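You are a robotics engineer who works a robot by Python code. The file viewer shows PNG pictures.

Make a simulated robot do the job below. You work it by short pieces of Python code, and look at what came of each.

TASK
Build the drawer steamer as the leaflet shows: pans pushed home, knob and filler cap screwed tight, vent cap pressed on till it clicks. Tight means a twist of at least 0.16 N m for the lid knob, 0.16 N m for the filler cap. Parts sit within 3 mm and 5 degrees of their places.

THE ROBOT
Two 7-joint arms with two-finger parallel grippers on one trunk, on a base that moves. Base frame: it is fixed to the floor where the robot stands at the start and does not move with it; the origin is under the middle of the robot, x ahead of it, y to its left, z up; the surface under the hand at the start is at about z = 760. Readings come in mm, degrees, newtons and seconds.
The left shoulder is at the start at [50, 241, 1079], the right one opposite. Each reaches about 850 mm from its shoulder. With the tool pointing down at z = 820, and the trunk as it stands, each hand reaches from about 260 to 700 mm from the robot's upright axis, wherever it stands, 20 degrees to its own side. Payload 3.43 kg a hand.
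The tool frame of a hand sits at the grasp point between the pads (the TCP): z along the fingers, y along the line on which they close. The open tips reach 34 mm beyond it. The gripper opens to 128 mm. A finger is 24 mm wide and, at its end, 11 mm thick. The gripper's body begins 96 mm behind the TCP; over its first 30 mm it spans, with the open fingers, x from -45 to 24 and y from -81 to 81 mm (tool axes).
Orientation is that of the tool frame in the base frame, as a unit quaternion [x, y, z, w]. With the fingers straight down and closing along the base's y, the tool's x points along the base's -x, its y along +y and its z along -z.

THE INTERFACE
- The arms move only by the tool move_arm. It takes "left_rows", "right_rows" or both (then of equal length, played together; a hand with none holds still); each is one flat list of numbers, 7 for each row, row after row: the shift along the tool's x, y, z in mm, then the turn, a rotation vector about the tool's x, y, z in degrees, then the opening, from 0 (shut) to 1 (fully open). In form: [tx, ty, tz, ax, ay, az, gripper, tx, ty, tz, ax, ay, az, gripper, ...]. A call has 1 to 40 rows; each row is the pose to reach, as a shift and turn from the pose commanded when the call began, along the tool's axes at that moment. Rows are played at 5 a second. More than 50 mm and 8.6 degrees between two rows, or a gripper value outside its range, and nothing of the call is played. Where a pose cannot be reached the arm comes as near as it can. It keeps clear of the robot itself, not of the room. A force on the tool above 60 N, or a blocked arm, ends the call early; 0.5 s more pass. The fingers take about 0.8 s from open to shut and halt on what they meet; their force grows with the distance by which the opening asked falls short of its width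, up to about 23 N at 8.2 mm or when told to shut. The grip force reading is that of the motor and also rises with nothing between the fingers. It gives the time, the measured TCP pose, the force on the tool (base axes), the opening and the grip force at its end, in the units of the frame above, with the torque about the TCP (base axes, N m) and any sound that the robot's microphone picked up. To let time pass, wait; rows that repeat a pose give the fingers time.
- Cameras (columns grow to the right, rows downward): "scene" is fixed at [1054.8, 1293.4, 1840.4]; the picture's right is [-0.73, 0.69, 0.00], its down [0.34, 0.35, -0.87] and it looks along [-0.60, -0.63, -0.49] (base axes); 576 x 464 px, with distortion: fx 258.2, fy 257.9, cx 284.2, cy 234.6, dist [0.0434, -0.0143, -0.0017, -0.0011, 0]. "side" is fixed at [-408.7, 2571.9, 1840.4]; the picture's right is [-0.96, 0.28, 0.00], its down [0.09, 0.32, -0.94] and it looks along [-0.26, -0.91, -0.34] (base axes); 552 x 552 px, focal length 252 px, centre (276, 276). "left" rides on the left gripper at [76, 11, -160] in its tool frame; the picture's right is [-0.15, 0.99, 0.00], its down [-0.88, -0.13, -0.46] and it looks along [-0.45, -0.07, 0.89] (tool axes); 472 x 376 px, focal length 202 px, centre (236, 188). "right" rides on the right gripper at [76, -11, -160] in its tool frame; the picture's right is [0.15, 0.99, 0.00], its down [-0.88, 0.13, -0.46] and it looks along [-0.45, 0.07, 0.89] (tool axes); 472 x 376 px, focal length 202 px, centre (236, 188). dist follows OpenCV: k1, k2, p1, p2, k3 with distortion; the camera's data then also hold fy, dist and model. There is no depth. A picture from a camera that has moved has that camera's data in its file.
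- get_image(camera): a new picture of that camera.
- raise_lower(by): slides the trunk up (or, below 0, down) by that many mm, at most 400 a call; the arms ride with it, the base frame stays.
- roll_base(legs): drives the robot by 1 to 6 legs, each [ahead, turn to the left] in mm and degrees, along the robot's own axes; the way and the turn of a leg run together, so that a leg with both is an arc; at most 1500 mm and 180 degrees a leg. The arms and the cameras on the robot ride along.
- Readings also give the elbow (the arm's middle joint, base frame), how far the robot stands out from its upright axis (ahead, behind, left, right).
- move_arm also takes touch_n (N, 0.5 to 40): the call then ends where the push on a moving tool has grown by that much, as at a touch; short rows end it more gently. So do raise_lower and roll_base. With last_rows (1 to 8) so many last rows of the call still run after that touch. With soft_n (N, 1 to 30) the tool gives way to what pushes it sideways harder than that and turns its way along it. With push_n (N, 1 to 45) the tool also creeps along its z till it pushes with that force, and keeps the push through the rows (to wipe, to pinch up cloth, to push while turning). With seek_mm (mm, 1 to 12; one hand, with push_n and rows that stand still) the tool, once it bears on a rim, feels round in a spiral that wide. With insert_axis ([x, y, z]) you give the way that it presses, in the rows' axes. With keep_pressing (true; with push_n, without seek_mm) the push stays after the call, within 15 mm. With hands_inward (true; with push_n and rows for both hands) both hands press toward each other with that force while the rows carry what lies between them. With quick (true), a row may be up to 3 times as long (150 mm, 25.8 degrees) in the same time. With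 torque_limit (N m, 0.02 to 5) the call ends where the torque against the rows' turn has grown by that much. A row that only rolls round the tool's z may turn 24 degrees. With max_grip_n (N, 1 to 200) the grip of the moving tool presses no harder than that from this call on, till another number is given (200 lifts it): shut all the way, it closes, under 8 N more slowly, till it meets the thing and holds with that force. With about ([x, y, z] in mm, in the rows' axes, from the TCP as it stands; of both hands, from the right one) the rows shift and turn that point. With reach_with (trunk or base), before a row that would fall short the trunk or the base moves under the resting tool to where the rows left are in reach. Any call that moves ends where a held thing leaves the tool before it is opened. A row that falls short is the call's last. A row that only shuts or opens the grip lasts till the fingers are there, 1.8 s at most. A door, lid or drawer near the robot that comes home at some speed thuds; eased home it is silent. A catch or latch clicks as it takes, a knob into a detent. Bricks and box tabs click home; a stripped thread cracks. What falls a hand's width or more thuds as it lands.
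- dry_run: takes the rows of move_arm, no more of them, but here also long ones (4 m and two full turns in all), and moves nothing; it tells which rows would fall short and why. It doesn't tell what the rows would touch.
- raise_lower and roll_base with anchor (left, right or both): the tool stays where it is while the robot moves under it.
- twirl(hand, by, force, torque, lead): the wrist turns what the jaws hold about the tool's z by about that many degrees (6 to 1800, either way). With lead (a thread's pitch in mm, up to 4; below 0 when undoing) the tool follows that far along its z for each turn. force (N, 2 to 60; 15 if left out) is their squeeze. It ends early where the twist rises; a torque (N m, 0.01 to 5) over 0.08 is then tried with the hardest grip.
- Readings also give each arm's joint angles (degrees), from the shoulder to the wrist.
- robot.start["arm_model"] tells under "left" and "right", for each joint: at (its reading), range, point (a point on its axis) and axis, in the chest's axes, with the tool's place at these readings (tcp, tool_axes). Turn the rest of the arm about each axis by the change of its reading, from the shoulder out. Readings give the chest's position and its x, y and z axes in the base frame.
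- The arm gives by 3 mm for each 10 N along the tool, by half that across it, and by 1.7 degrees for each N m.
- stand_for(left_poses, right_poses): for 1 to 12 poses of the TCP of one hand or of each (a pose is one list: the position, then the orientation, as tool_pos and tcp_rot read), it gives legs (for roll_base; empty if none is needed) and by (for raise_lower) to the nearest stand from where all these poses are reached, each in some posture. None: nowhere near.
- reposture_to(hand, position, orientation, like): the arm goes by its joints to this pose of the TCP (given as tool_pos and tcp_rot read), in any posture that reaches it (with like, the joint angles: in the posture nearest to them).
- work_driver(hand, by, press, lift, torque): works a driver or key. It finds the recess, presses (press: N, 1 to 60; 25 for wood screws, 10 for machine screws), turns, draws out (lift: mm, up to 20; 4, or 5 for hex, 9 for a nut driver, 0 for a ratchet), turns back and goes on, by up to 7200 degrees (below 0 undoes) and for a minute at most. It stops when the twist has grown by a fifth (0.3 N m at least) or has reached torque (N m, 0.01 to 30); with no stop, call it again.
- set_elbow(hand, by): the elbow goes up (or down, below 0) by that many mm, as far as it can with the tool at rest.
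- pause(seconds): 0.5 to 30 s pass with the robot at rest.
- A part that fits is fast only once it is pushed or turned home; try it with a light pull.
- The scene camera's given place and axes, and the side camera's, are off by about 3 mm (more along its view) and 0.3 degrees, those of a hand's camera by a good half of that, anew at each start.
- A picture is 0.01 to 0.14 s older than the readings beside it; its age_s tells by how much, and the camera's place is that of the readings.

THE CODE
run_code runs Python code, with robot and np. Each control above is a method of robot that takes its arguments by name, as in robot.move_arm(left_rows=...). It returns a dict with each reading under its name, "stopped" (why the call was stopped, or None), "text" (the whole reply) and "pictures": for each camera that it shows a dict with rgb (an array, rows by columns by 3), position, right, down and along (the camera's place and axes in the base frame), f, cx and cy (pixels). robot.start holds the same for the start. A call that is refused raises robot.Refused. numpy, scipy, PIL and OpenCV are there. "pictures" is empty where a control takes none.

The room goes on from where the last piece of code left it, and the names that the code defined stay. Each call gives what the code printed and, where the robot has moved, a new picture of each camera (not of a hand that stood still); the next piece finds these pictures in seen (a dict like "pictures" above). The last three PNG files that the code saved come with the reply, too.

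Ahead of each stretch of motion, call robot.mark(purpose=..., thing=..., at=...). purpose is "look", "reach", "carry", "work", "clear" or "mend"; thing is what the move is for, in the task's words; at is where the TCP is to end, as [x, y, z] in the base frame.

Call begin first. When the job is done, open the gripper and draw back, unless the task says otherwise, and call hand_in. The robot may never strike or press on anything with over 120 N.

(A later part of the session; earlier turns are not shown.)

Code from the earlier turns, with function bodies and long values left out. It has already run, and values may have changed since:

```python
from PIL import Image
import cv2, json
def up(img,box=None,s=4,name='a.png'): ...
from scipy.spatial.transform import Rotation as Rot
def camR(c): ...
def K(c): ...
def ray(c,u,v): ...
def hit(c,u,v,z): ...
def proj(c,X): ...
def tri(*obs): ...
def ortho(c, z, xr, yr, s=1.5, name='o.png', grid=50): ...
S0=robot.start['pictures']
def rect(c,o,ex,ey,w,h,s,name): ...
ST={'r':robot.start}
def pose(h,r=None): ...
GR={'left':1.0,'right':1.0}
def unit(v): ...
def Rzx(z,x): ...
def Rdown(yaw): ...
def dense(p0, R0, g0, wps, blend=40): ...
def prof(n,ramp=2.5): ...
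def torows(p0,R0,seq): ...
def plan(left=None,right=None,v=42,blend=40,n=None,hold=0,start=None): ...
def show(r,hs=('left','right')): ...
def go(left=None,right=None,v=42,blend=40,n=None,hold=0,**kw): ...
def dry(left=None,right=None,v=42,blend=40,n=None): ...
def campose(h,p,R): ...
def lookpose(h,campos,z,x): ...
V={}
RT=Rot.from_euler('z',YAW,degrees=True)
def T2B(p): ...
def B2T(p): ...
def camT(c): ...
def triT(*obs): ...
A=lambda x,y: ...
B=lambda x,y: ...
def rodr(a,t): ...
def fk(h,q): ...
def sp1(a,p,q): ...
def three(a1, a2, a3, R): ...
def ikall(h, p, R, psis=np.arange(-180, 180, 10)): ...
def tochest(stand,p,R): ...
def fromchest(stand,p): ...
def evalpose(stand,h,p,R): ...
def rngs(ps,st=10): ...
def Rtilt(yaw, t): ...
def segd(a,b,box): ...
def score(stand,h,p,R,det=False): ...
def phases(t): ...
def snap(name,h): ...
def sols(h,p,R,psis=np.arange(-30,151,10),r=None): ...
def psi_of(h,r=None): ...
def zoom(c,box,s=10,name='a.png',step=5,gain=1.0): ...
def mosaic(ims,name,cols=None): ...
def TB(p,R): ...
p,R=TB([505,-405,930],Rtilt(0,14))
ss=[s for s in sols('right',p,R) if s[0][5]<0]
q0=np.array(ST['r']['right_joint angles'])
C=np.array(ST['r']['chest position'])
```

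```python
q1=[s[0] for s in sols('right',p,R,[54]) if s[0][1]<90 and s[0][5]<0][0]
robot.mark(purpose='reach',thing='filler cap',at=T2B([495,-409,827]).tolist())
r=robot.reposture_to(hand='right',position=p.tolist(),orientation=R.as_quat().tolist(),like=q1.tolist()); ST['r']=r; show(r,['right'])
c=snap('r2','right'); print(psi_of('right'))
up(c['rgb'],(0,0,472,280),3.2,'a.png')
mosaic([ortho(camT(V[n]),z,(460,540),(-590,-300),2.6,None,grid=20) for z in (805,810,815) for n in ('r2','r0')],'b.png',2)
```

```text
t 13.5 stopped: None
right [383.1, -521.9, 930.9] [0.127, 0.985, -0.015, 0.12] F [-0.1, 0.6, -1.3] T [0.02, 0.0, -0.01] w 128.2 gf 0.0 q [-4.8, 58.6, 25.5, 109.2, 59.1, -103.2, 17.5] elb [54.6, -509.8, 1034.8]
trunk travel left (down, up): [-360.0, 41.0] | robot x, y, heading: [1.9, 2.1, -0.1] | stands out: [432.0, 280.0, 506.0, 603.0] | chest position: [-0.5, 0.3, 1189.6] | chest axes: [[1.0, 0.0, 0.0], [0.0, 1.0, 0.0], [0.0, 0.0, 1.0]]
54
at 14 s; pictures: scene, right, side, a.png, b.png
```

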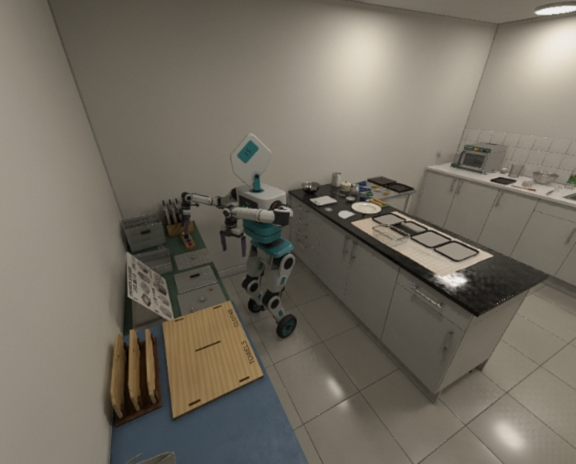

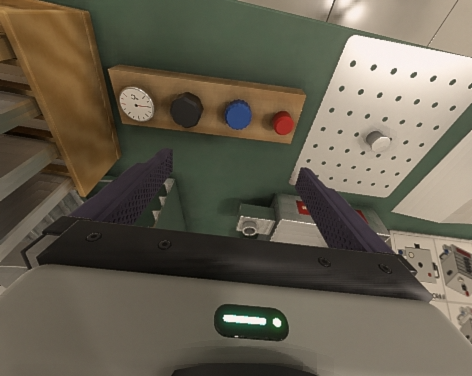

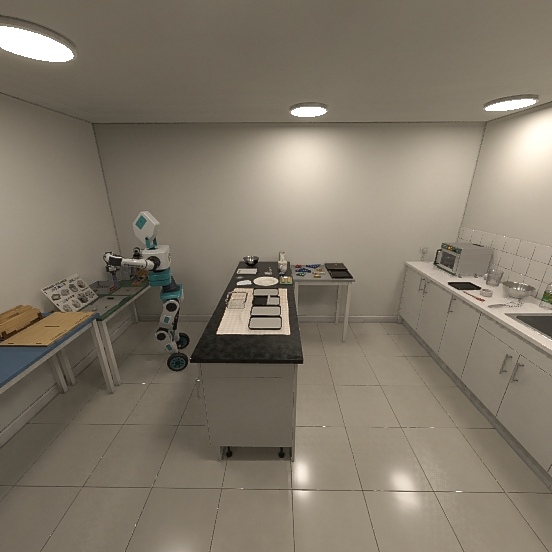

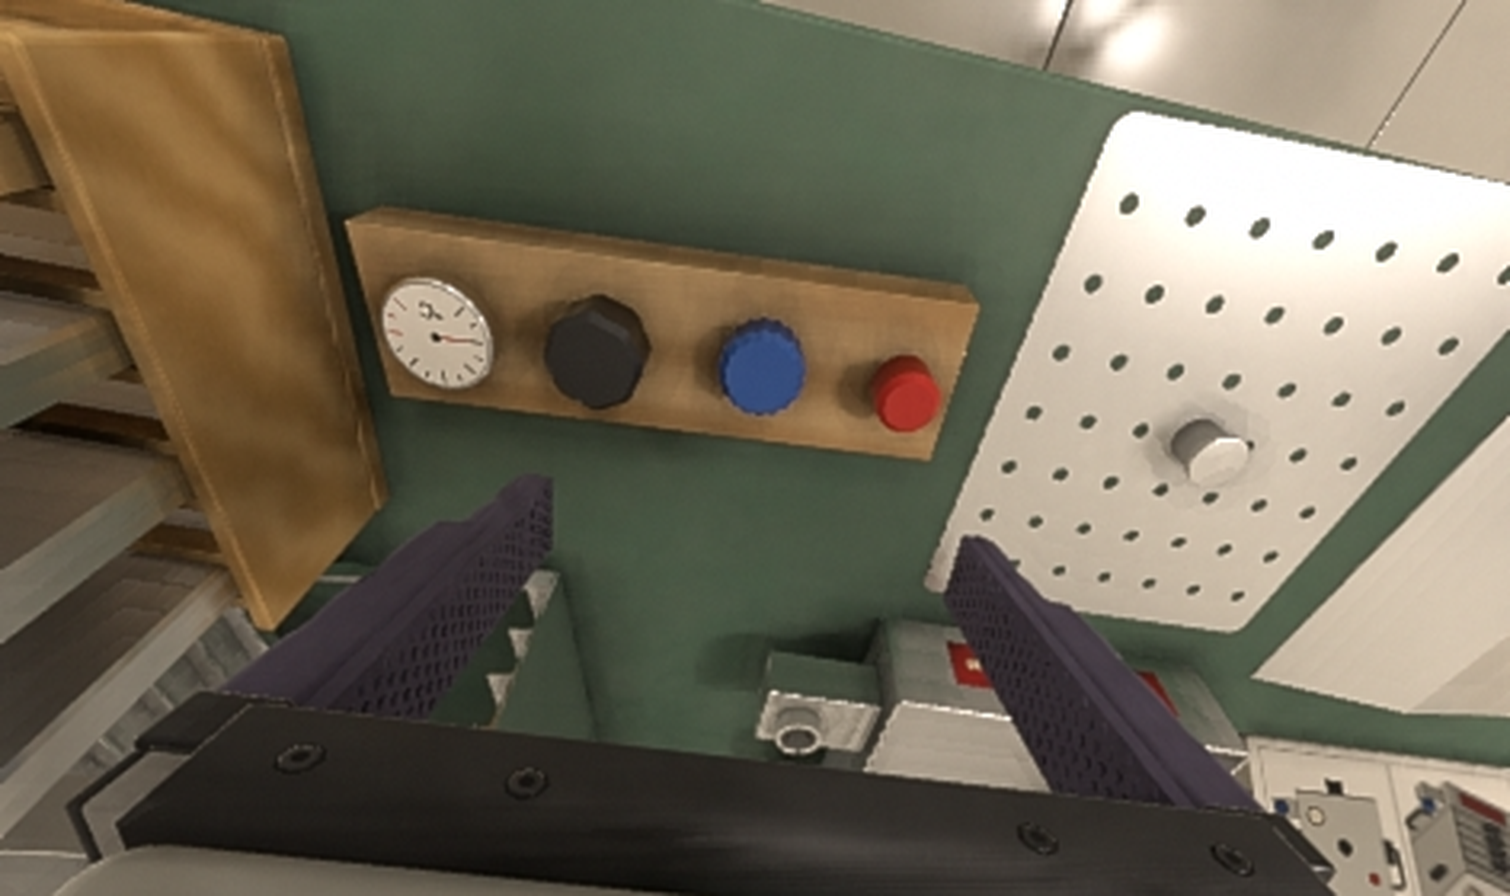

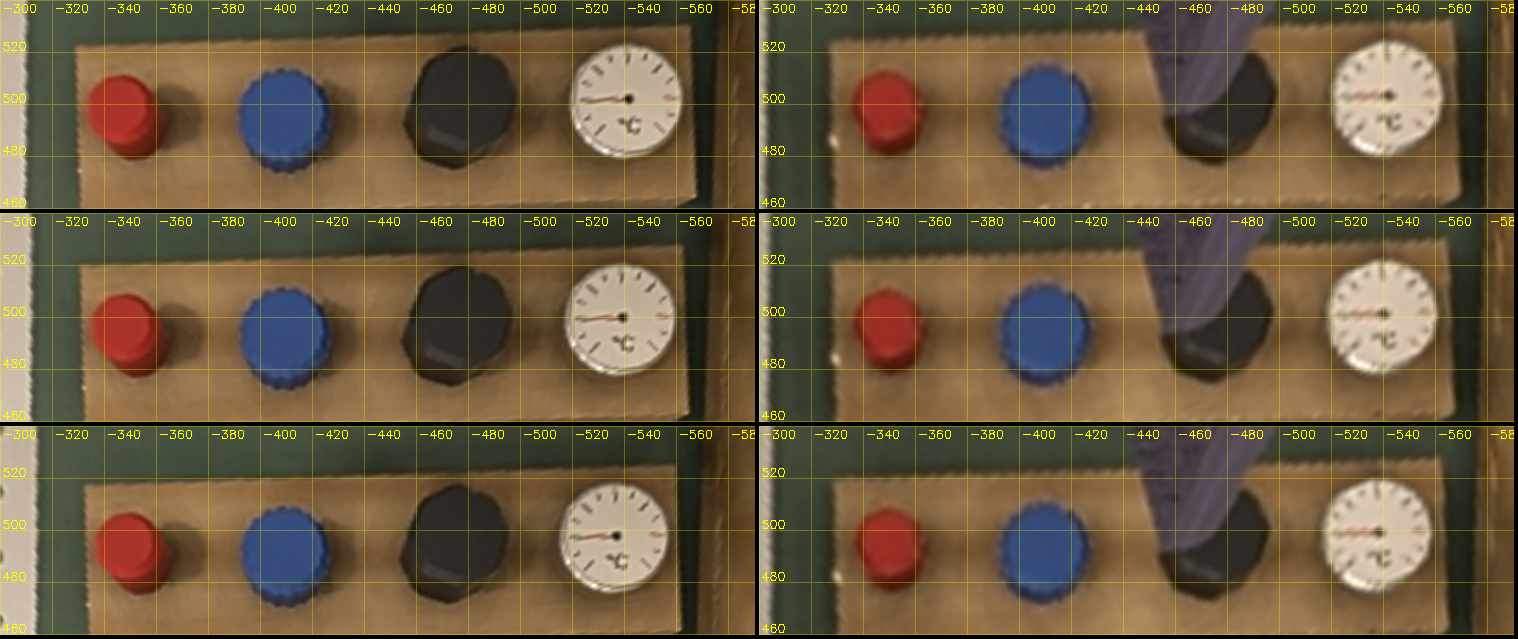

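```python
from scipy.optimize import least_squares
def gray(c): return c['rgb'].astype(float)@[0.3,0.5,0.2]
def plategrid(x):
    u,v,z,yaw,pu,pv=x; G=np.array([[i*pu,j*pv,0] for i in range(-3,4) for j in range(-3,4)],float)
    return Rot.from_euler('z',yaw,degrees=True).apply(G)+[u,v,z]
def blobs(c,PT,rad=4.5,iters=3,dark=True):
    g=gray(c); out={}; cT=camT(c); rgb=c['rgb'].astype(float)
    for k,Pt in enumerate(PT):
        if k==24: continue
        uv=proj(cT,Pt)
        if not(6<uv[0]<465 and 6<uv[1]<230): continue
        Pc=Pt.copy(); ok=True
        a=np.arange(-8,8.01,0.25); X,Y=np.meshgrid(a,a); rr=np.hypot(X,Y)
        for it in range(iters):
            q=proj(cT,np.stack([X+Pc[0],Y+Pc[1],0*X+Pc[2]],-1)).astype(np.float32)
            pa=cv2.remap(g.astype(np.float32),q[...,0],q[...,1],cv2.INTER_LINEAR)
            ring=pa[(rr>6.5)&(rr<8)]; bg=np.median(ring)
            w=np.clip(bg-pa-0.12*bg,0,None)*(rr<6.5)
            if w.sum()<=0: ok=False;break
            Pc[:2]+=[(w*X).sum()/w.sum(),(w*Y).sum()/w.sum()]
        if ok and bg>100 and ring.std()<0.06*bg and w.max()>0.2*bg and np.linalg.norm(Pc-Pt)<6: out[k]=proj(cT,Pc)
    return out
x0=[511,-186,762,0.3,30,28]
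OBS={n:blobs(V[n],plategrid(x0)) for n in ('l0','r0','l1','r1','r2')}
print({n:len(o) for n,o in OBS.items()})
NOM={}
for h in ('left','right'):
    s=1 if h=='left' else -1
    offs=[V[n]['pose'][1].inv().apply(V[n]['position']-V[n]['pose'][0]) for n in V if V[n].get('h')==h]
    Ms=[V[n]['pose'][1].inv().apply(camR(V[n])) for n in V if V[n].get('h')==h]
    print(h,np.round(offs,2)); print(np.round(Ms,4).reshape(-1,9))
    U,_,Vt=np.linalg.svd(np.mean(Ms,0)); NOM[h]=(np.mean(offs,0),U@Vt)
```

```text
{'l0': 42, 'r0': 40, 'l1': 21, 'r1': 44, 'r2': 45}
left [[  75.07   11.97 -159.5 ]
 [  73.3    12.8  -159.4 ]]
[[-1.462e-01  9.893e-01 -1.600e-03 -8.792e-01 -1.306e-01 -4.583e-01
  -4.535e-01 -6.550e-02  8.889e-01]
 [-1.451e-01  9.894e-01  5.000e-04 -8.811e-01 -1.290e-01 -4.549e-01
  -4.500e-01 -6.650e-02  8.905e-01]]
right [[  76.4   -11.   -159.36]
 [  74.42  -11.65 -159.2 ]
 [  76.22  -11.56 -160.08]]
[[ 1.460e-01  9.893e-01 -5.000e-04 -8.807e-01  1.297e-01 -4.557e-01
  -4.507e-01  6.690e-02  8.902e-01]
 [ 1.441e-01  9.896e-01 -5.000e-04 -8.803e-01  1.280e-01 -4.569e-01
  -4.521e-01  6.620e-02  8.895e-01]
 [ 1.458e-01  9.893e-01  1.400e-03 -8.803e-01  1.305e-01 -4.562e-01
  -4.514e-01  6.530e-02  8.900e-01]]
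at 14 s; pictures: none, as the robot has not moved
```

```python
def corr(c,d):
    # d: 3 shifts (camera axes, mm), 3 turns (camera axes, deg)
    M=camR(c); U,_,Vt=np.linalg.svd(M); M=U@Vt
    M2=Rot.from_rotvec(np.radians(d[3:6])).as_matrix().T@M
    e=dict(c); e.update(position=np.array(c['position'])+M.T@d[:3],right=M2[0],down=M2[1],along=M2[2]); return e
def frompose(c):
    p,R=c['pose']; off,M=NOM[c['h']]; M2=R.apply(M); e=dict(c); e.update(position=p+R.apply(off),right=M2[0],down=M2[1],along=M2[2]); return e
def ba(names,usepose=False,verbose=True):
    def res(x):
        G=plategrid(x[:6]); out=[]
        for n in names:
            c=frompose(V[n]) if usepose else V[n]
            c=camT(corr(c,x[6:12] if c['h']=='left' else x[12:18])); o=OBS[n]
            out.append((proj(c,G[list(o)])-np.array(list(o.values()))).ravel()/0.15)
        out.append(x[6:18]/np.array([1.2,1.2,1.8,.17,.17,.17]*2))
        return np.concatenate(out)
    s=least_squares(res,np.r_[x0,np.zeros(12)],loss='soft_l1')
    cov=np.linalg.inv(s.jac.T@s.jac)
    print(s.x.round(2),'\nsd',np.sqrt(np.diag(cov)).round(2),'rms px',(res(s.x)[:-12].std()*0.15).round(3)); return s.x
xa=ba(list(OBS)); xb=ba(list(OBS),True)
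print(seen['right']['position'],V['r2']['position'],seen['right']['along'],V['r2']['along'])
g=robot.get_image(camera='right'); print(g['text']); print({k:v for k,v in g['pictures']['right'].items() if k!='rgb'})
```

```text
[ 5.0652e+02 -1.7969e+02  7.5715e+02  6.6000e-01  2.9970e+01  2.7960e+01
  6.8200e+00 -1.3980e+01  7.5700e+00 -5.1000e-01 -8.0000e-02 -6.4000e-01
  8.7200e+00 -3.3200e+00  2.5200e+00 -1.9000e-01  3.3000e-01 -6.1000e-01] 
sd [1.35 0.73 1.46 0.04 0.05 0.04 1.35 1.47 1.11 0.08 0.09 0.09 0.7  1.09
 1.15 0.05 0.05 0.04] rms px 0.127
[ 5.0213e+02 -1.7444e+02  7.7267e+02  6.0000e-01  2.9800e+01  2.7860e+01
  1.4890e+01 -6.1700e+00 -1.6400e+00 -3.0000e-02 -4.7000e-01 -6.9000e-01
  1.4220e+01  1.9300e+00 -1.0050e+01 -3.1000e-01  4.3000e-01 -4.6000e-01] 
sd [1.4  0.84 1.58 0.04 0.06 0.04 1.61 1.55 1.16 0.08 0.1  0.1  0.77 1.24
 1.25 0.05 0.05 0.04] rms px 0.148
[ 271.4 -504.7 1068. ] [ 271.4 -504.7 1068. ] [ 0.6472 -0.1014 -0.7556] [ 0.6472 -0.1014 -0.7556]
taken
{'position': array([ 271.4, -504.7, 1068. ]), 'right': array([ 0.1142,  0.9928, -0.0354]), 'down': array([ 0.7537, -0.0633,  0.6542]), 'along': array([ 0.6472, -0.1014, -0.7556]), 'f': 201.9, 'cx': 236.0, 'cy': 188.0, 'age_s': 0.096}
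at 14 s; pictures: none, as the robot has not moved
```

```python
def avgcam(c):
    a=frompose(c); M=camR(a)+camR(c); U,_,Vt=np.linalg.svd(M); M=U@Vt
    e=dict(c); e.update(position=(a['position']+np.array(c['position']))/2,right=M[0],down=M[1],along=M[2]); return e
MT=np.array([[-0.15,0.99,0],[-0.88,-0.13,-0.46],[-0.45,-0.07,0.89]])
Ml=(NOM['left'][1]*2+NOM['right'][1]*np.array([[-1,1,-1],[1,-1,1],[1,-1,1]])*3)/5
U,_,Vt=np.linalg.svd(Ml); Ml=U@Vt
NOM={'left':(np.array([75.5,11.3,-159.6]),Ml),'right':(np.array([75.5,-11.3,-159.6]),Ml*np.array([[-1,1,-1],[1,-1,1],[1,-1,1]]))}
def ba2(names):
    def res(x):
        G=plategrid(x[:6]); out=[]
        for i,n in enumerate(names):
            c=avgcam(V[n]); d=x[18+6*i:24+6*i]
            c=camT(corr(c,d+(x[6:12] if c['h']=='left' else x[12:18]))); o=OBS[n]
            out.append((proj(c,G[list(o)])-np.array(list(o.values()))).ravel()/0.12)
        n0=sum(len(o) for o in out)
        out.append(x[6:18]/np.array([1.2,1.2,1.8,.17,.17,.17]*2))
        out.append(x[18:]/np.array([.5,.5,.5,.07,.07,.07]*len(names)))
        res.n0=n0
        return np.concatenate(out)
    s=least_squares(res,np.r_[x0,np.zeros(12+6*len(names))])
    cov=np.linalg.inv(s.jac.T@s.jac); np.set_printoptions(suppress=True,linewidth=160)
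    print(s.x.round(2).reshape(-1,6),'\nsd',np.sqrt(np.diag(cov)).round(2)[:18],'rms px',(res(s.x)[:res.n0].std()*0.12).round(3)); return s.x
xa=ba2(list(OBS))
mosaic([zoom(V['r2'],(140,135,200,195),12,None),zoom(V['r2'],(280,155,340,215),12,None),zoom(V['l1'],(140,150,200,210),12,None),zoom(V['l1'],(285,135,345,195),12,None)],'a.png',2)
```

```text
[[ 510.44 -187.31  762.58    0.08   29.96   27.99]
 [  -0.37   -0.57    0.94   -0.22   -0.05    0.18]
 [   1.01   -0.22   -1.39   -0.1     0.11   -0.05]
 [  -0.39    0.06   -0.03    0.06    0.05   -0.13]
 [   0.43    0.15   -0.23   -0.01    0.08   -0.  ]
 [   0.33   -0.16    0.1    -0.1    -0.06    0.16]
 [  -0.3     0.08   -0.5     0.09   -0.01    0.01]
 [   0.05   -0.27    0.63   -0.1    -0.06   -0.01]] 
sd [1.18 0.95 1.64 0.09 0.07 0.05 0.96 0.96 1.22 0.08 0.09 0.09 0.89 0.86 1.26 0.06 0.07 0.08] rms px 0.102
at 14 s; pictures: a.png
```

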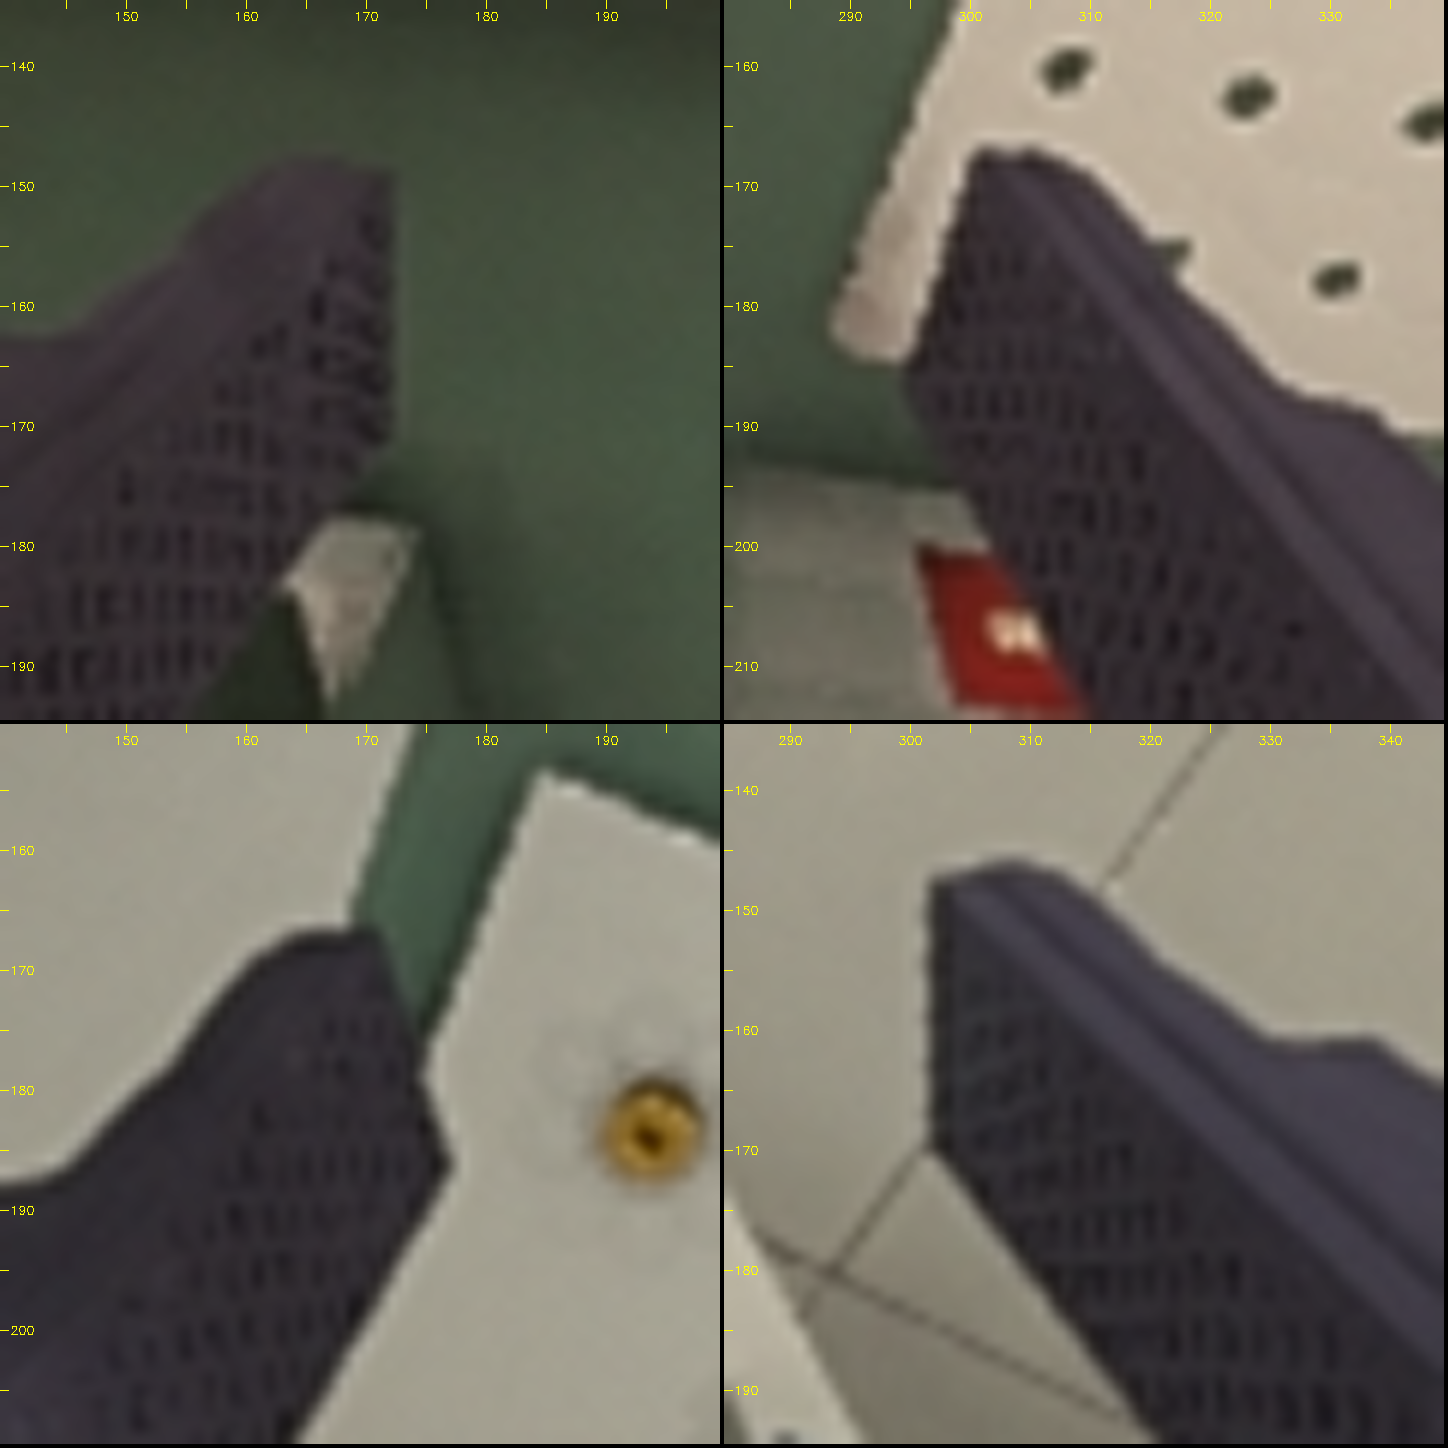

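```python
FT={'right':[((1,-1),(172.3,148.7)),((-1,-1),(172.0,171.5)),((1,1),(305.3,166.8)),((-1,1),(299.5,186.0))],
    'left':[((1,-1),(170.8,166.7)),((-1,-1),(177.2,186.2)),((1,1),(301.6,147.3)),((-1,1),(301.4,170.0))]}
def toolcam(h,d=None,rgb=None):
    off,M=NOM[h]; c=dict(position=off,right=M[0],down=M[1],along=M[2],f=201.9,cx=236.,cy=188.,rgb=rgb)
    return corr(c,CAL[h] if d is None else d)
for h in FT: print(h,[hit(toolcam(h,np.zeros(6)),*uv,34).round(1).tolist() for _,uv in FT[h]])
def ba3(names):
    def res(x):
        G=plategrid(np.r_[x[:4],30,28]); out=[]
        for i,n in enumerate(names):
            c=avgcam(V[n]); d=x[24+6*i:30+6*i]
            c=camT(corr(c,d+(x[6:12] if c['h']=='left' else x[12:18]))); o=OBS[n]
            out.append((proj(c,G[list(o)])-np.array(list(o.values()))).ravel()/0.12)
        n0=sum(len(o) for o in out)
        for h,d in (('left',x[6:12]),('right',x[12:18])):
            c=toolcam(h,d)
            for (a,b),uv in FT[h]: out.append((proj(c,[a*x[18]+x[21],b*x[19],x[20]])-uv)/0.35)
        out.append((x[18:24]-[11.5,64,34,0,0,0])/[1,.5,.7,.3,1,1]); out.append(x[4:6])
        out.append(x[6:18]/np.array([1.3,1.3,1.8,.19,.19,.17]*2))
        out.append(x[24:]/np.array([.5,.5,.5,.07,.07,.07]*len(names)))
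        res.n0=n0
        return np.concatenate(out)
    s=least_squares(res,np.r_[x0[:4],0,0,np.zeros(12),11.5,64,34,0,0,0,np.zeros(6*len(names))])
    cov=np.linalg.inv(s.jac.T@s.jac)
    print(s.x.round(2).reshape(-1,6),'\nsd',np.sqrt(np.diag(cov)).round(2)[:24],'rms px',(res(s.x)[:res.n0].std()*0.12).round(3),(res(s.x)[res.n0:res.n0+16]*.35).round(1))
    x=s.x; CAL['left']=x[6:12];CAL['right']=x[12:18]
    for i,n in enumerate(names): DV[n]=x[24+6*i:30+6*i]
    return x
CAL={};DV={}
xa=ba3(list(OBS))
def CT(n):
    c=V[n]; return camT(corr(avgcam(c),CAL[c['h']]+DV.get(n,np.zeros(6))))
mosaic([ortho(CT(n),z,(465,535),(-570,-320),3,None,grid=10) for z in (810,814) for n in ('r2','r0','l0','r1')],'a.png',2)
```

```text
right [[11.0, -65.0, 34.0], [-13.4, -65.2, 34.0], [11.7, 69.6, 34.0], [-10.5, 70.1, 34.0]]
left [[11.2, -65.5, 34.0], [-11.4, -65.2, 34.0], [12.1, 66.8, 34.0], [-11.9, 66.6, 34.0]]
[[ 512.91 -188.99  758.82    0.05   -0.     -0.  ]
 [  -1.34   -0.93    2.35   -0.29    0.09    0.21]
 [  -2.05   -1.1     2.85   -0.12    0.01    0.02]
 [  11.46   65.4    32.9     0.18    0.     -0.  ]
 [  -1.4     0.21    0.84    0.04   -0.     -0.13]
 [   0.99    0.25   -0.65   -0.03    0.17   -0.03]
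 [  -0.61   -0.06    0.66   -0.11   -0.12    0.17]
 [   0.18   -0.01   -1.13    0.12    0.05   -0.04]
 [   1.15   -0.31    0.24   -0.09    0.     -0.05]] 
sd [0.56 0.38 0.94 0.06 1.   1.   0.35 0.47 0.97 0.08 0.08 0.06 0.27 0.43 0.97 0.05 0.06 0.06 0.14 0.32 0.64 0.28 1.   1.  ] rms px 0.105 [-0.3 -0.2 -0.3  0.4  0.6  0.2  0.8 -0.6  0.3 -0.2  0.6 -1.1 -0.8  0.2 -1.5  1.2]
at 14 s; pictures: a.png
```

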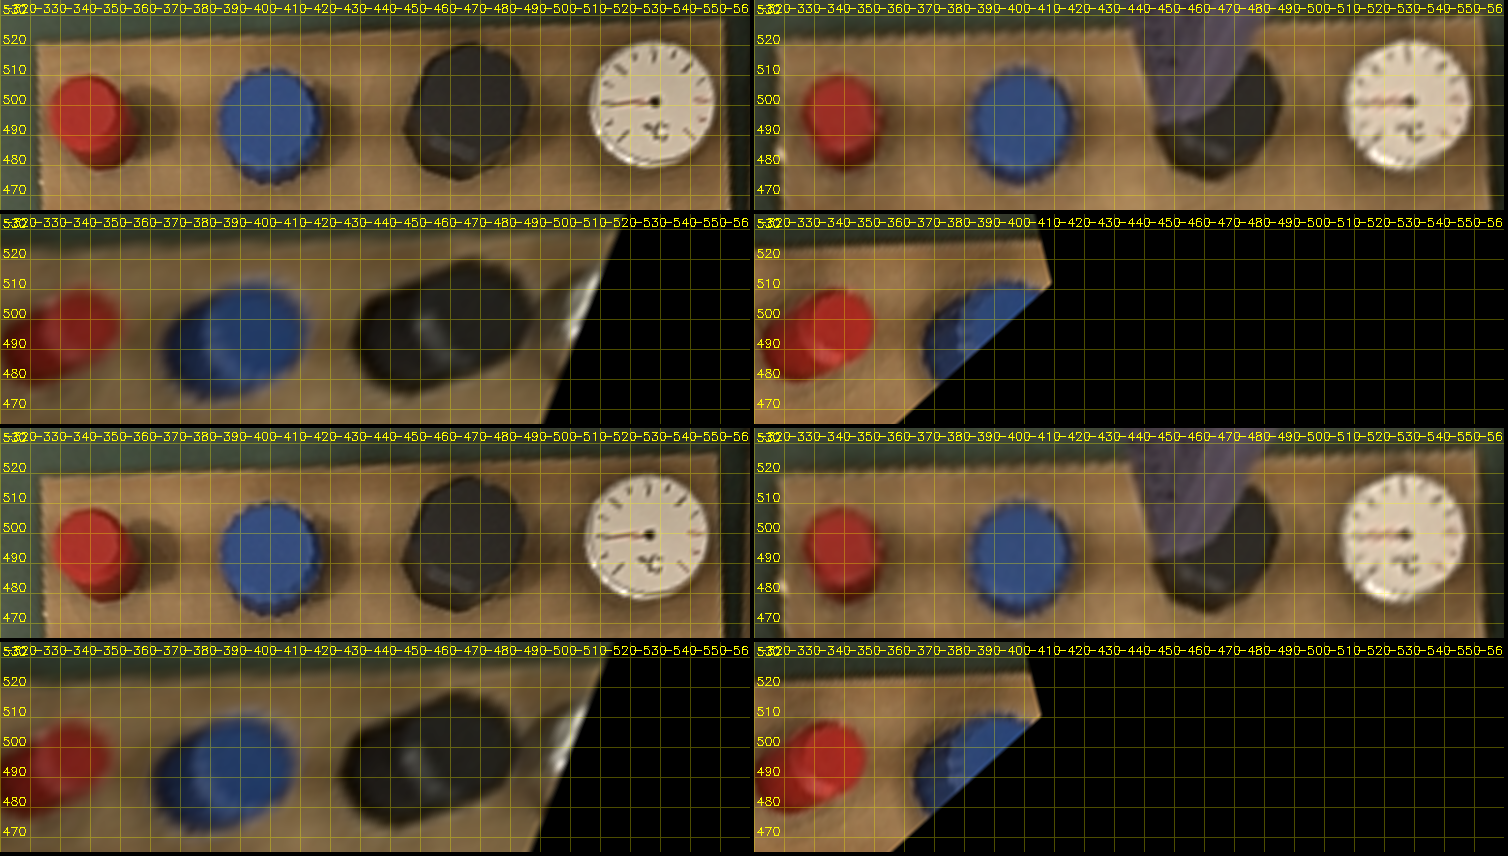

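```python
def T3(*obs): return tri(*[(CT(n),u,v) for n,u,v in obs])
print('block',T3(('r2',305.1,94.2),('r1',81.3,25),('l0',76.3,137.3),('r0',236.7,155.3)))
print('block',T3(('r2',290.8,143.3),('r1',67.3,60.7),('l0',82.8,161.5),('r0',226,182.7)))
print('neck',T3(('r2',249.0,230.6),('l0',607/8-.44,170+383/8-.44)))
def poseT(h):
    p,R=pose(h); return B2T(p),RT.inv()*R
def showT(h):
    p,R=poseT(h); M=R.as_matrix(); print(h,'T',p.round(1),'z',M[:,2].round(4),'y',M[:,1].round(4),'F',B2T(ST['r'][h+'_wrist_force']).round(1),'M',B2T(ST['r'][h+'_torque']).round(2),'psi',psi_of(h),'elbowT',B2T(ST['r'][h+'_elbow']).round())
def cv(w): return None if w is None else [(None if x[0] is None else T2B(x[0]),None if len(x)<2 or x[1] is None else RT*x[1],x[2] if len(x)>2 else None) for x in w]
def goT(left=None,right=None,**kw):
    r=go(cv(left),cv(right),**kw)
    for h,w in (('left',left),('right',right)):
        if w is not None: showT(h)
    return r
def dryT(left=None,right=None,**kw): return dry(cv(left),cv(right),**kw)
def mark(purpose,thing,at): robot.mark(purpose=purpose,thing=thing,at=[round(float(x),1) for x in T2B(at)])
w=[([496,-410,870],Rdown(0),47/128),([496,-410,850],Rdown(0),47/128)]
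dryT(right=w)
mark('reach','filler cap',[496,-410,825])
r=goT(right=w,v=25,blend=10)
c=snap('r3','right'); up(c['rgb'],(100,60,400,270),4.5,'a.png')
```

```text
block (array([ 462.7, -327.4,  785.1]), [[-0.2, 0.7], [0.3, -0.7], [0.0, -0.1], [-0.1, 0.3]])
block (array([ 531.1, -323.9,  787.7]), [[-0.1, -0.3], [-0.3, 0.0], [0.1, -0.0], [0.1, 0.1]])
neck (array([ 699.8, -356.1,  829.6]), [[-0.0, 0.1], [0.0, -0.0]])
every row is in reach
t 15.2 stopped: None
right [372.8, -523.2, 850.3] [0.133, 0.991, -0.001, 0.001] F [0.0, 0.1, 0.5] T [-0.02, 0.02, -0.02] w 46.9 gf 0.1 q [1.8, 63.2, 4.5, 95.1, 63.5, -98.0, 17.8] elb [74.5, -520.7, 1050.0]
right joints allow a turn about the tool's z of: [160.0, -190.0] | trunk travel left (down, up): [-360.0, 41.0] | robot x, y, heading: [1.9, 2.1, -0.1] | stands out: [432.0, 280.0, 506.0, 593.0] | chest position: [-0.4, 0.3, 1189.3] | chest axes: [[1.0, 0.0, -0.0001], [0.0, 1.0, 0.0], [0.0001, 0.0, 1.0]]
right T [ 495.5 -408.9  850.3] z [ 0.0022 -0.0017 -1.    ] y [ 0.005   1.     -0.0017] F [-0.   0.1  0.5] M [-0.02  0.01 -0.02] psi 66 elbowT [ 207. -484. 1050.]
at 15 s; pictures: scene, right, side, a.png
```

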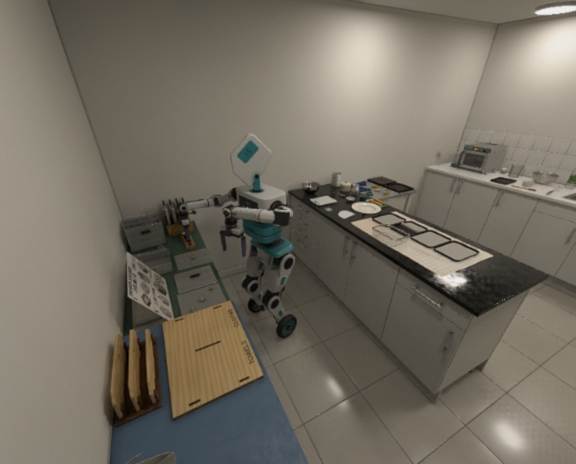

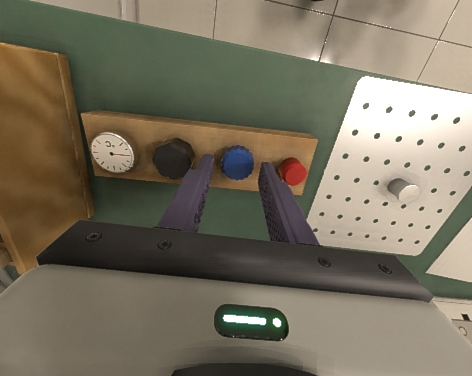

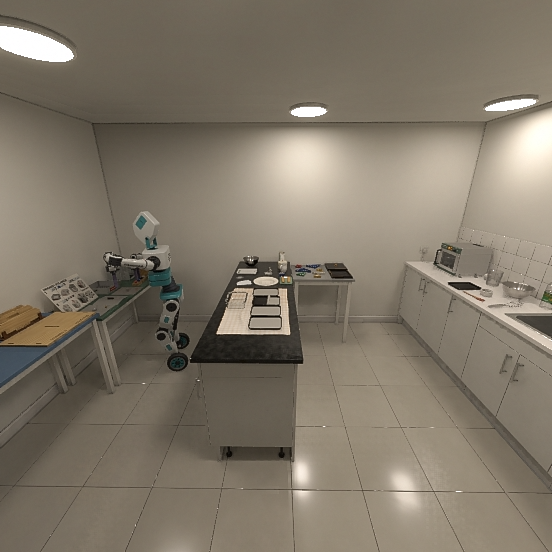

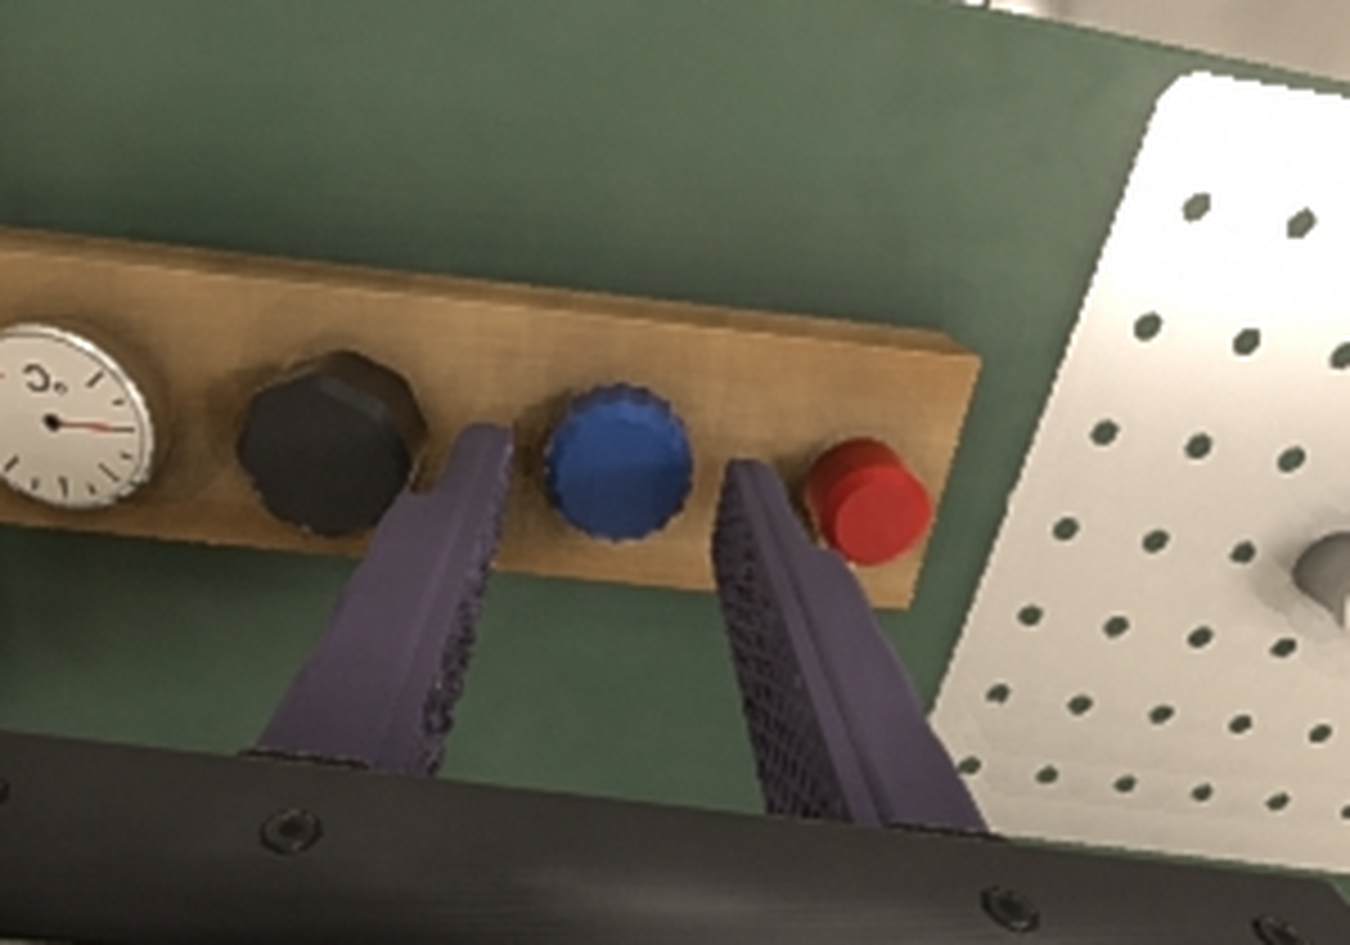

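```python
OBS['r3']=blobs(V['r3'],plategrid([511,-187,761,0.1,30,28])); print(len(OBS['r3']))
xa=ba3(list(OBS))
def toolortho(n,z,xr=(-40,40),yr=(-50,50),s=6,name=None,grid=10):
    c=toolcam(V[n]['h'],None,V[n]['rgb'])
    # show with up = -x_tool (away from camera), left = +y_tool
    Rf=Rot.from_quat([0,1,0,0]); d=dict(c)
    for k in ('position','right','down','along'): d[k]=Rf.apply(c[k])
    return ortho(d,-z,xr,yr,s,name,grid)
mosaic([toolortho('r3',43),toolortho('r3',34),ortho(CT('r3'),807,(456,536),(-460,-360),6,None,10),ortho(CT('r2'),807,(456,536),(-460,-360),6,None,10)],'a.png',2)
```

```text
35
[[ 512.57 -189.26  758.98    0.01    0.     -0.  ]
 [  -1.3    -0.93    2.15   -0.29    0.07    0.24]
 [  -1.91   -1.15    2.49   -0.14   -0.02    0.04]
 [  11.47   65.48   32.88    0.21    0.     -0.  ]
 [  -1.45    0.18    0.85    0.05   -0.01   -0.13]
 [   0.99    0.05   -0.69   -0.01    0.17   -0.02]
 [  -0.66   -0.07    0.68   -0.11   -0.12    0.18]
 [   0.15   -0.17   -1.03    0.13    0.06   -0.03]
 [   0.94   -0.51    0.12   -0.07   -0.     -0.05]
 [   0.44    0.56   -0.04   -0.07    0.     -0.02]] 
sd [0.52 0.33 0.93 0.06 1.   1.   0.35 0.47 0.96 0.08 0.07 0.06 0.25 0.42 0.95 0.04 0.05 0.06 0.14 0.32 0.64 0.28 1.   1.  ] rms px 0.099 [-0.3 -0.1 -0.2  0.5  0.6  0.2  0.8 -0.6  0.3 -0.2  0.6 -1.1 -0.8  0.2 -1.5  1.1]
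at 15 s; pictures: a.png
```

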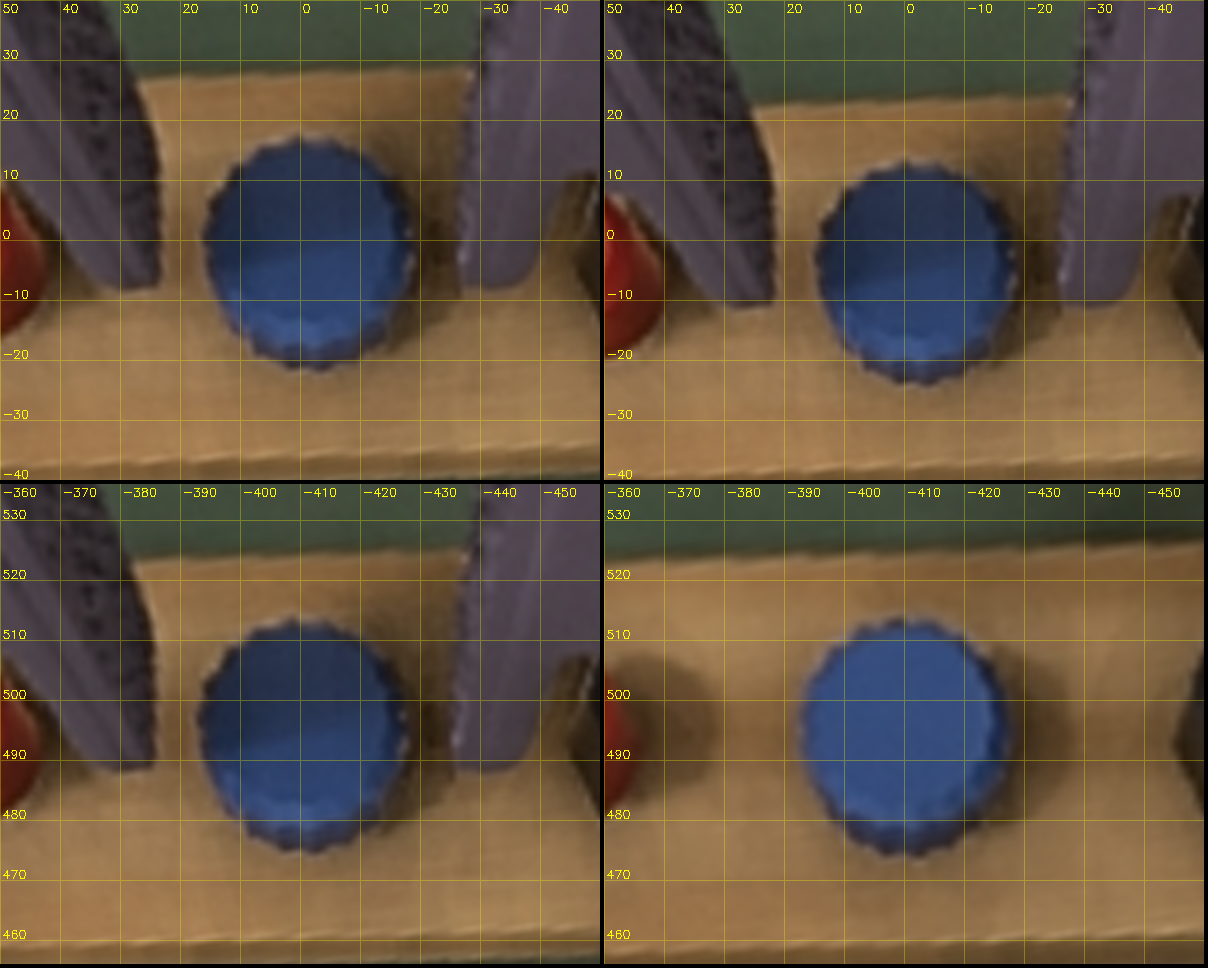

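```python
FT['right'][2]=((1,1),(300.7,166.8)); FT['right'][3]=((-1,1),(294.6,186.0))
xa=ba3(list(OBS))
print('block',T3(('r2',305.1,94.2),('r1',81.3,25),('l0',76.3,137.3),('r0',236.7,155.3)))
print('block',T3(('r2',290.8,143.3),('r1',67.3,60.7),('l0',82.8,161.5),('r0',226,182.7)))
print('neck',T3(('r2',249.0,230.6),('l0',607/8-.44,170+383/8-.44)))
mosaic([toolortho('r3',41),toolortho('r3',34),ortho(CT('r3'),809,(456,536),(-460,-360),6,None,10),ortho(CT('l0'),809,(456,536),(-460,-360),6,None,10)],'a.png',2)
```

```text
[[ 511.34 -188.18  761.01   -0.03    0.      0.  ]
 [  -0.4    -0.98    2.78   -0.28   -0.11    0.21]
 [   0.16   -0.92   -0.28   -0.15   -0.01    0.05]
 [  11.58   64.83   33.37    0.01    0.      0.  ]
 [  -0.49    0.1    -0.09    0.05    0.04   -0.1 ]
 [   0.75    0.07   -0.28    0.01    0.12   -0.  ]
 [   0.09   -0.12    0.06   -0.09   -0.08    0.15]
 [  -0.26    0.03   -0.44    0.08    0.03   -0.01]
 [   0.28   -0.35    0.42   -0.07   -0.06   -0.04]
 [  -0.23    0.22    0.28   -0.05   -0.05   -0.  ]] 
sd [0.52 0.33 0.93 0.06 1.   1.   0.35 0.47 0.97 0.08 0.07 0.06 0.25 0.42 0.96 0.04 0.05 0.06 0.14 0.32 0.64 0.28 1.   1.  ] rms px 0.097 [ 0.1 -0.3  0.2  0.5 -0.2  0.2  0.  -0.4 -0.2  0.1  0.1 -0.9 -0.  -0.  -0.2  0.8]
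block (array([ 461. , -326.5,  787.3]), [[-0.2, 0.7], [0.4, -0.6], [0.0, -0.2], [-0.1, 0.3]])
block (array([ 529.3, -323.1,  789.8]), [[-0.1, -0.3], [-0.3, 0.1], [0.1, -0.0], [0.1, 0.1]])
neck (array([ 697.9, -355.4,  831.7]), [[0.0, -0.0], [-0.0, 0.0]])
at 15 s; pictures: a.png
```

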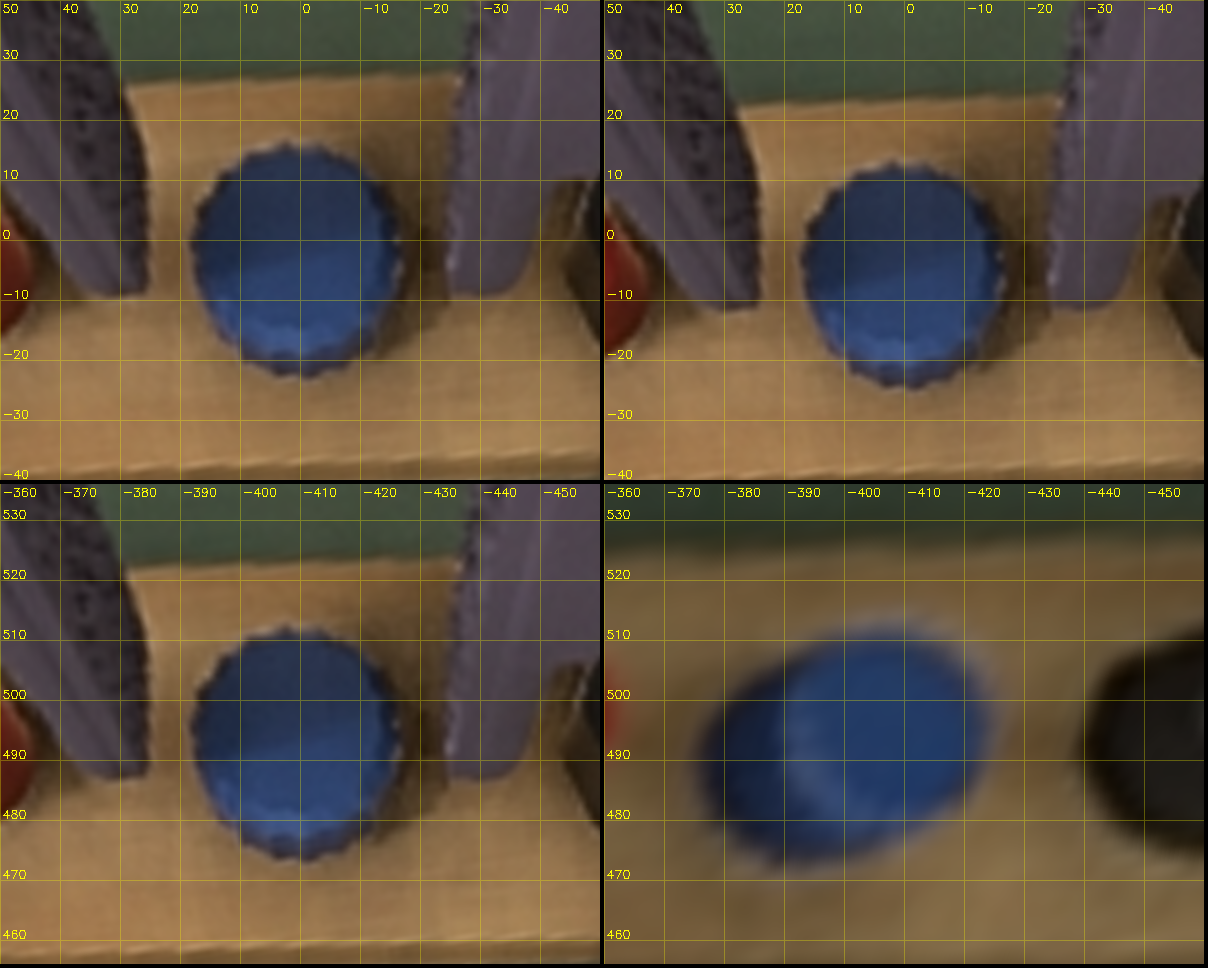

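```python
def relT(h,d,R=None,g=None):
    p,R0=poseT(h); return (p+np.array(d,float),R0 if R is None else R*R0,g)
def grip(h,g,n=1,**kw):
    r=robot.move_arm(**{h+'_rows':[0,0,0,0,0,0,g]*n},**kw); ST['r']=r; GR[h]=g; show(r,[h]); showT(h); return r
r=goT(right=[relT('right',[-0.5,0.4,-25])],v=12,touch_n=6)
if not r['stopped']:
    r=grip('right',0.0)
c=snap('r4','right'); mosaic([toolortho('r4',16),zoom(c,(190,120,290,220),6,None)],'a.png')
```

```text
t 16.7 stopped: None
right [373.6, -523.0, 824.2] [0.133, 0.991, -0.001, 0.002] F [0.0, -0.1, 2.3] T [0.07, 0.02, 0.02] w 46.9 gf 0.1 q [1.0, 61.5, 2.9, 93.3, 61.5, -95.0, 16.8] elb [72.4, -513.4, 1039.1]
right joints allow a turn about the tool's z of: [170.0, -190.0] | trunk travel left (down, up): [-360.0, 41.0] | robot x, y, heading: [1.9, 2.1, -0.1] | stands out: [432.0, 280.0, 506.0, 593.0] | chest position: [-0.5, 0.3, 1189.3] | chest axes: [[1.0, 0.0, 0.0], [0.0, 1.0, -0.0001], [0.0, 0.0001, 1.0]]
right T [ 496.2 -408.5  824.2] z [ 0.0042 -0.0015 -1.    ] y [ 0.005   1.     -0.0015] F [ 0.  -0.1  2.3] M [0.06 0.04 0.02] psi 66 elbowT [ 203. -477. 1039.]
t 17.5 stopped: None
right [373.5, -522.9, 824.2] [0.133, 0.991, 0.0, 0.002] F [-0.2, 0.3, 0.7] T [0.02, 0.02, 0.02] w 35.0 gf 23.8 q [0.9, 61.5, 3.1, 93.3, 61.6, -95.0, 16.8] elb [72.5, -511.1, 1040.0]
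right joints allow a turn about the tool's z of: [170.0, -190.0] | trunk travel left (down, up): [-360.0, 41.0] | robot x, y, heading: [1.9, 2.1, -0.1] | stands out: [432.0, 280.0, 506.0, 593.0] | chest position: [-0.5, 0.3, 1189.3] | chest axes: [[1.0, 0.0, 0.0], [0.0, 1.0, 0.0], [0.0, 0.0, 1.0]]
right T [ 496.1 -408.4  824.2] z [ 0.004   0.0005 -1.    ] y [0.005  1.     0.0005] F [-0.3  0.2  0.7] M [0.01 0.02 0.02] psi 66 elbowT [ 202. -475. 1040.]
at 18 s; pictures: scene, right, side, a.png
```

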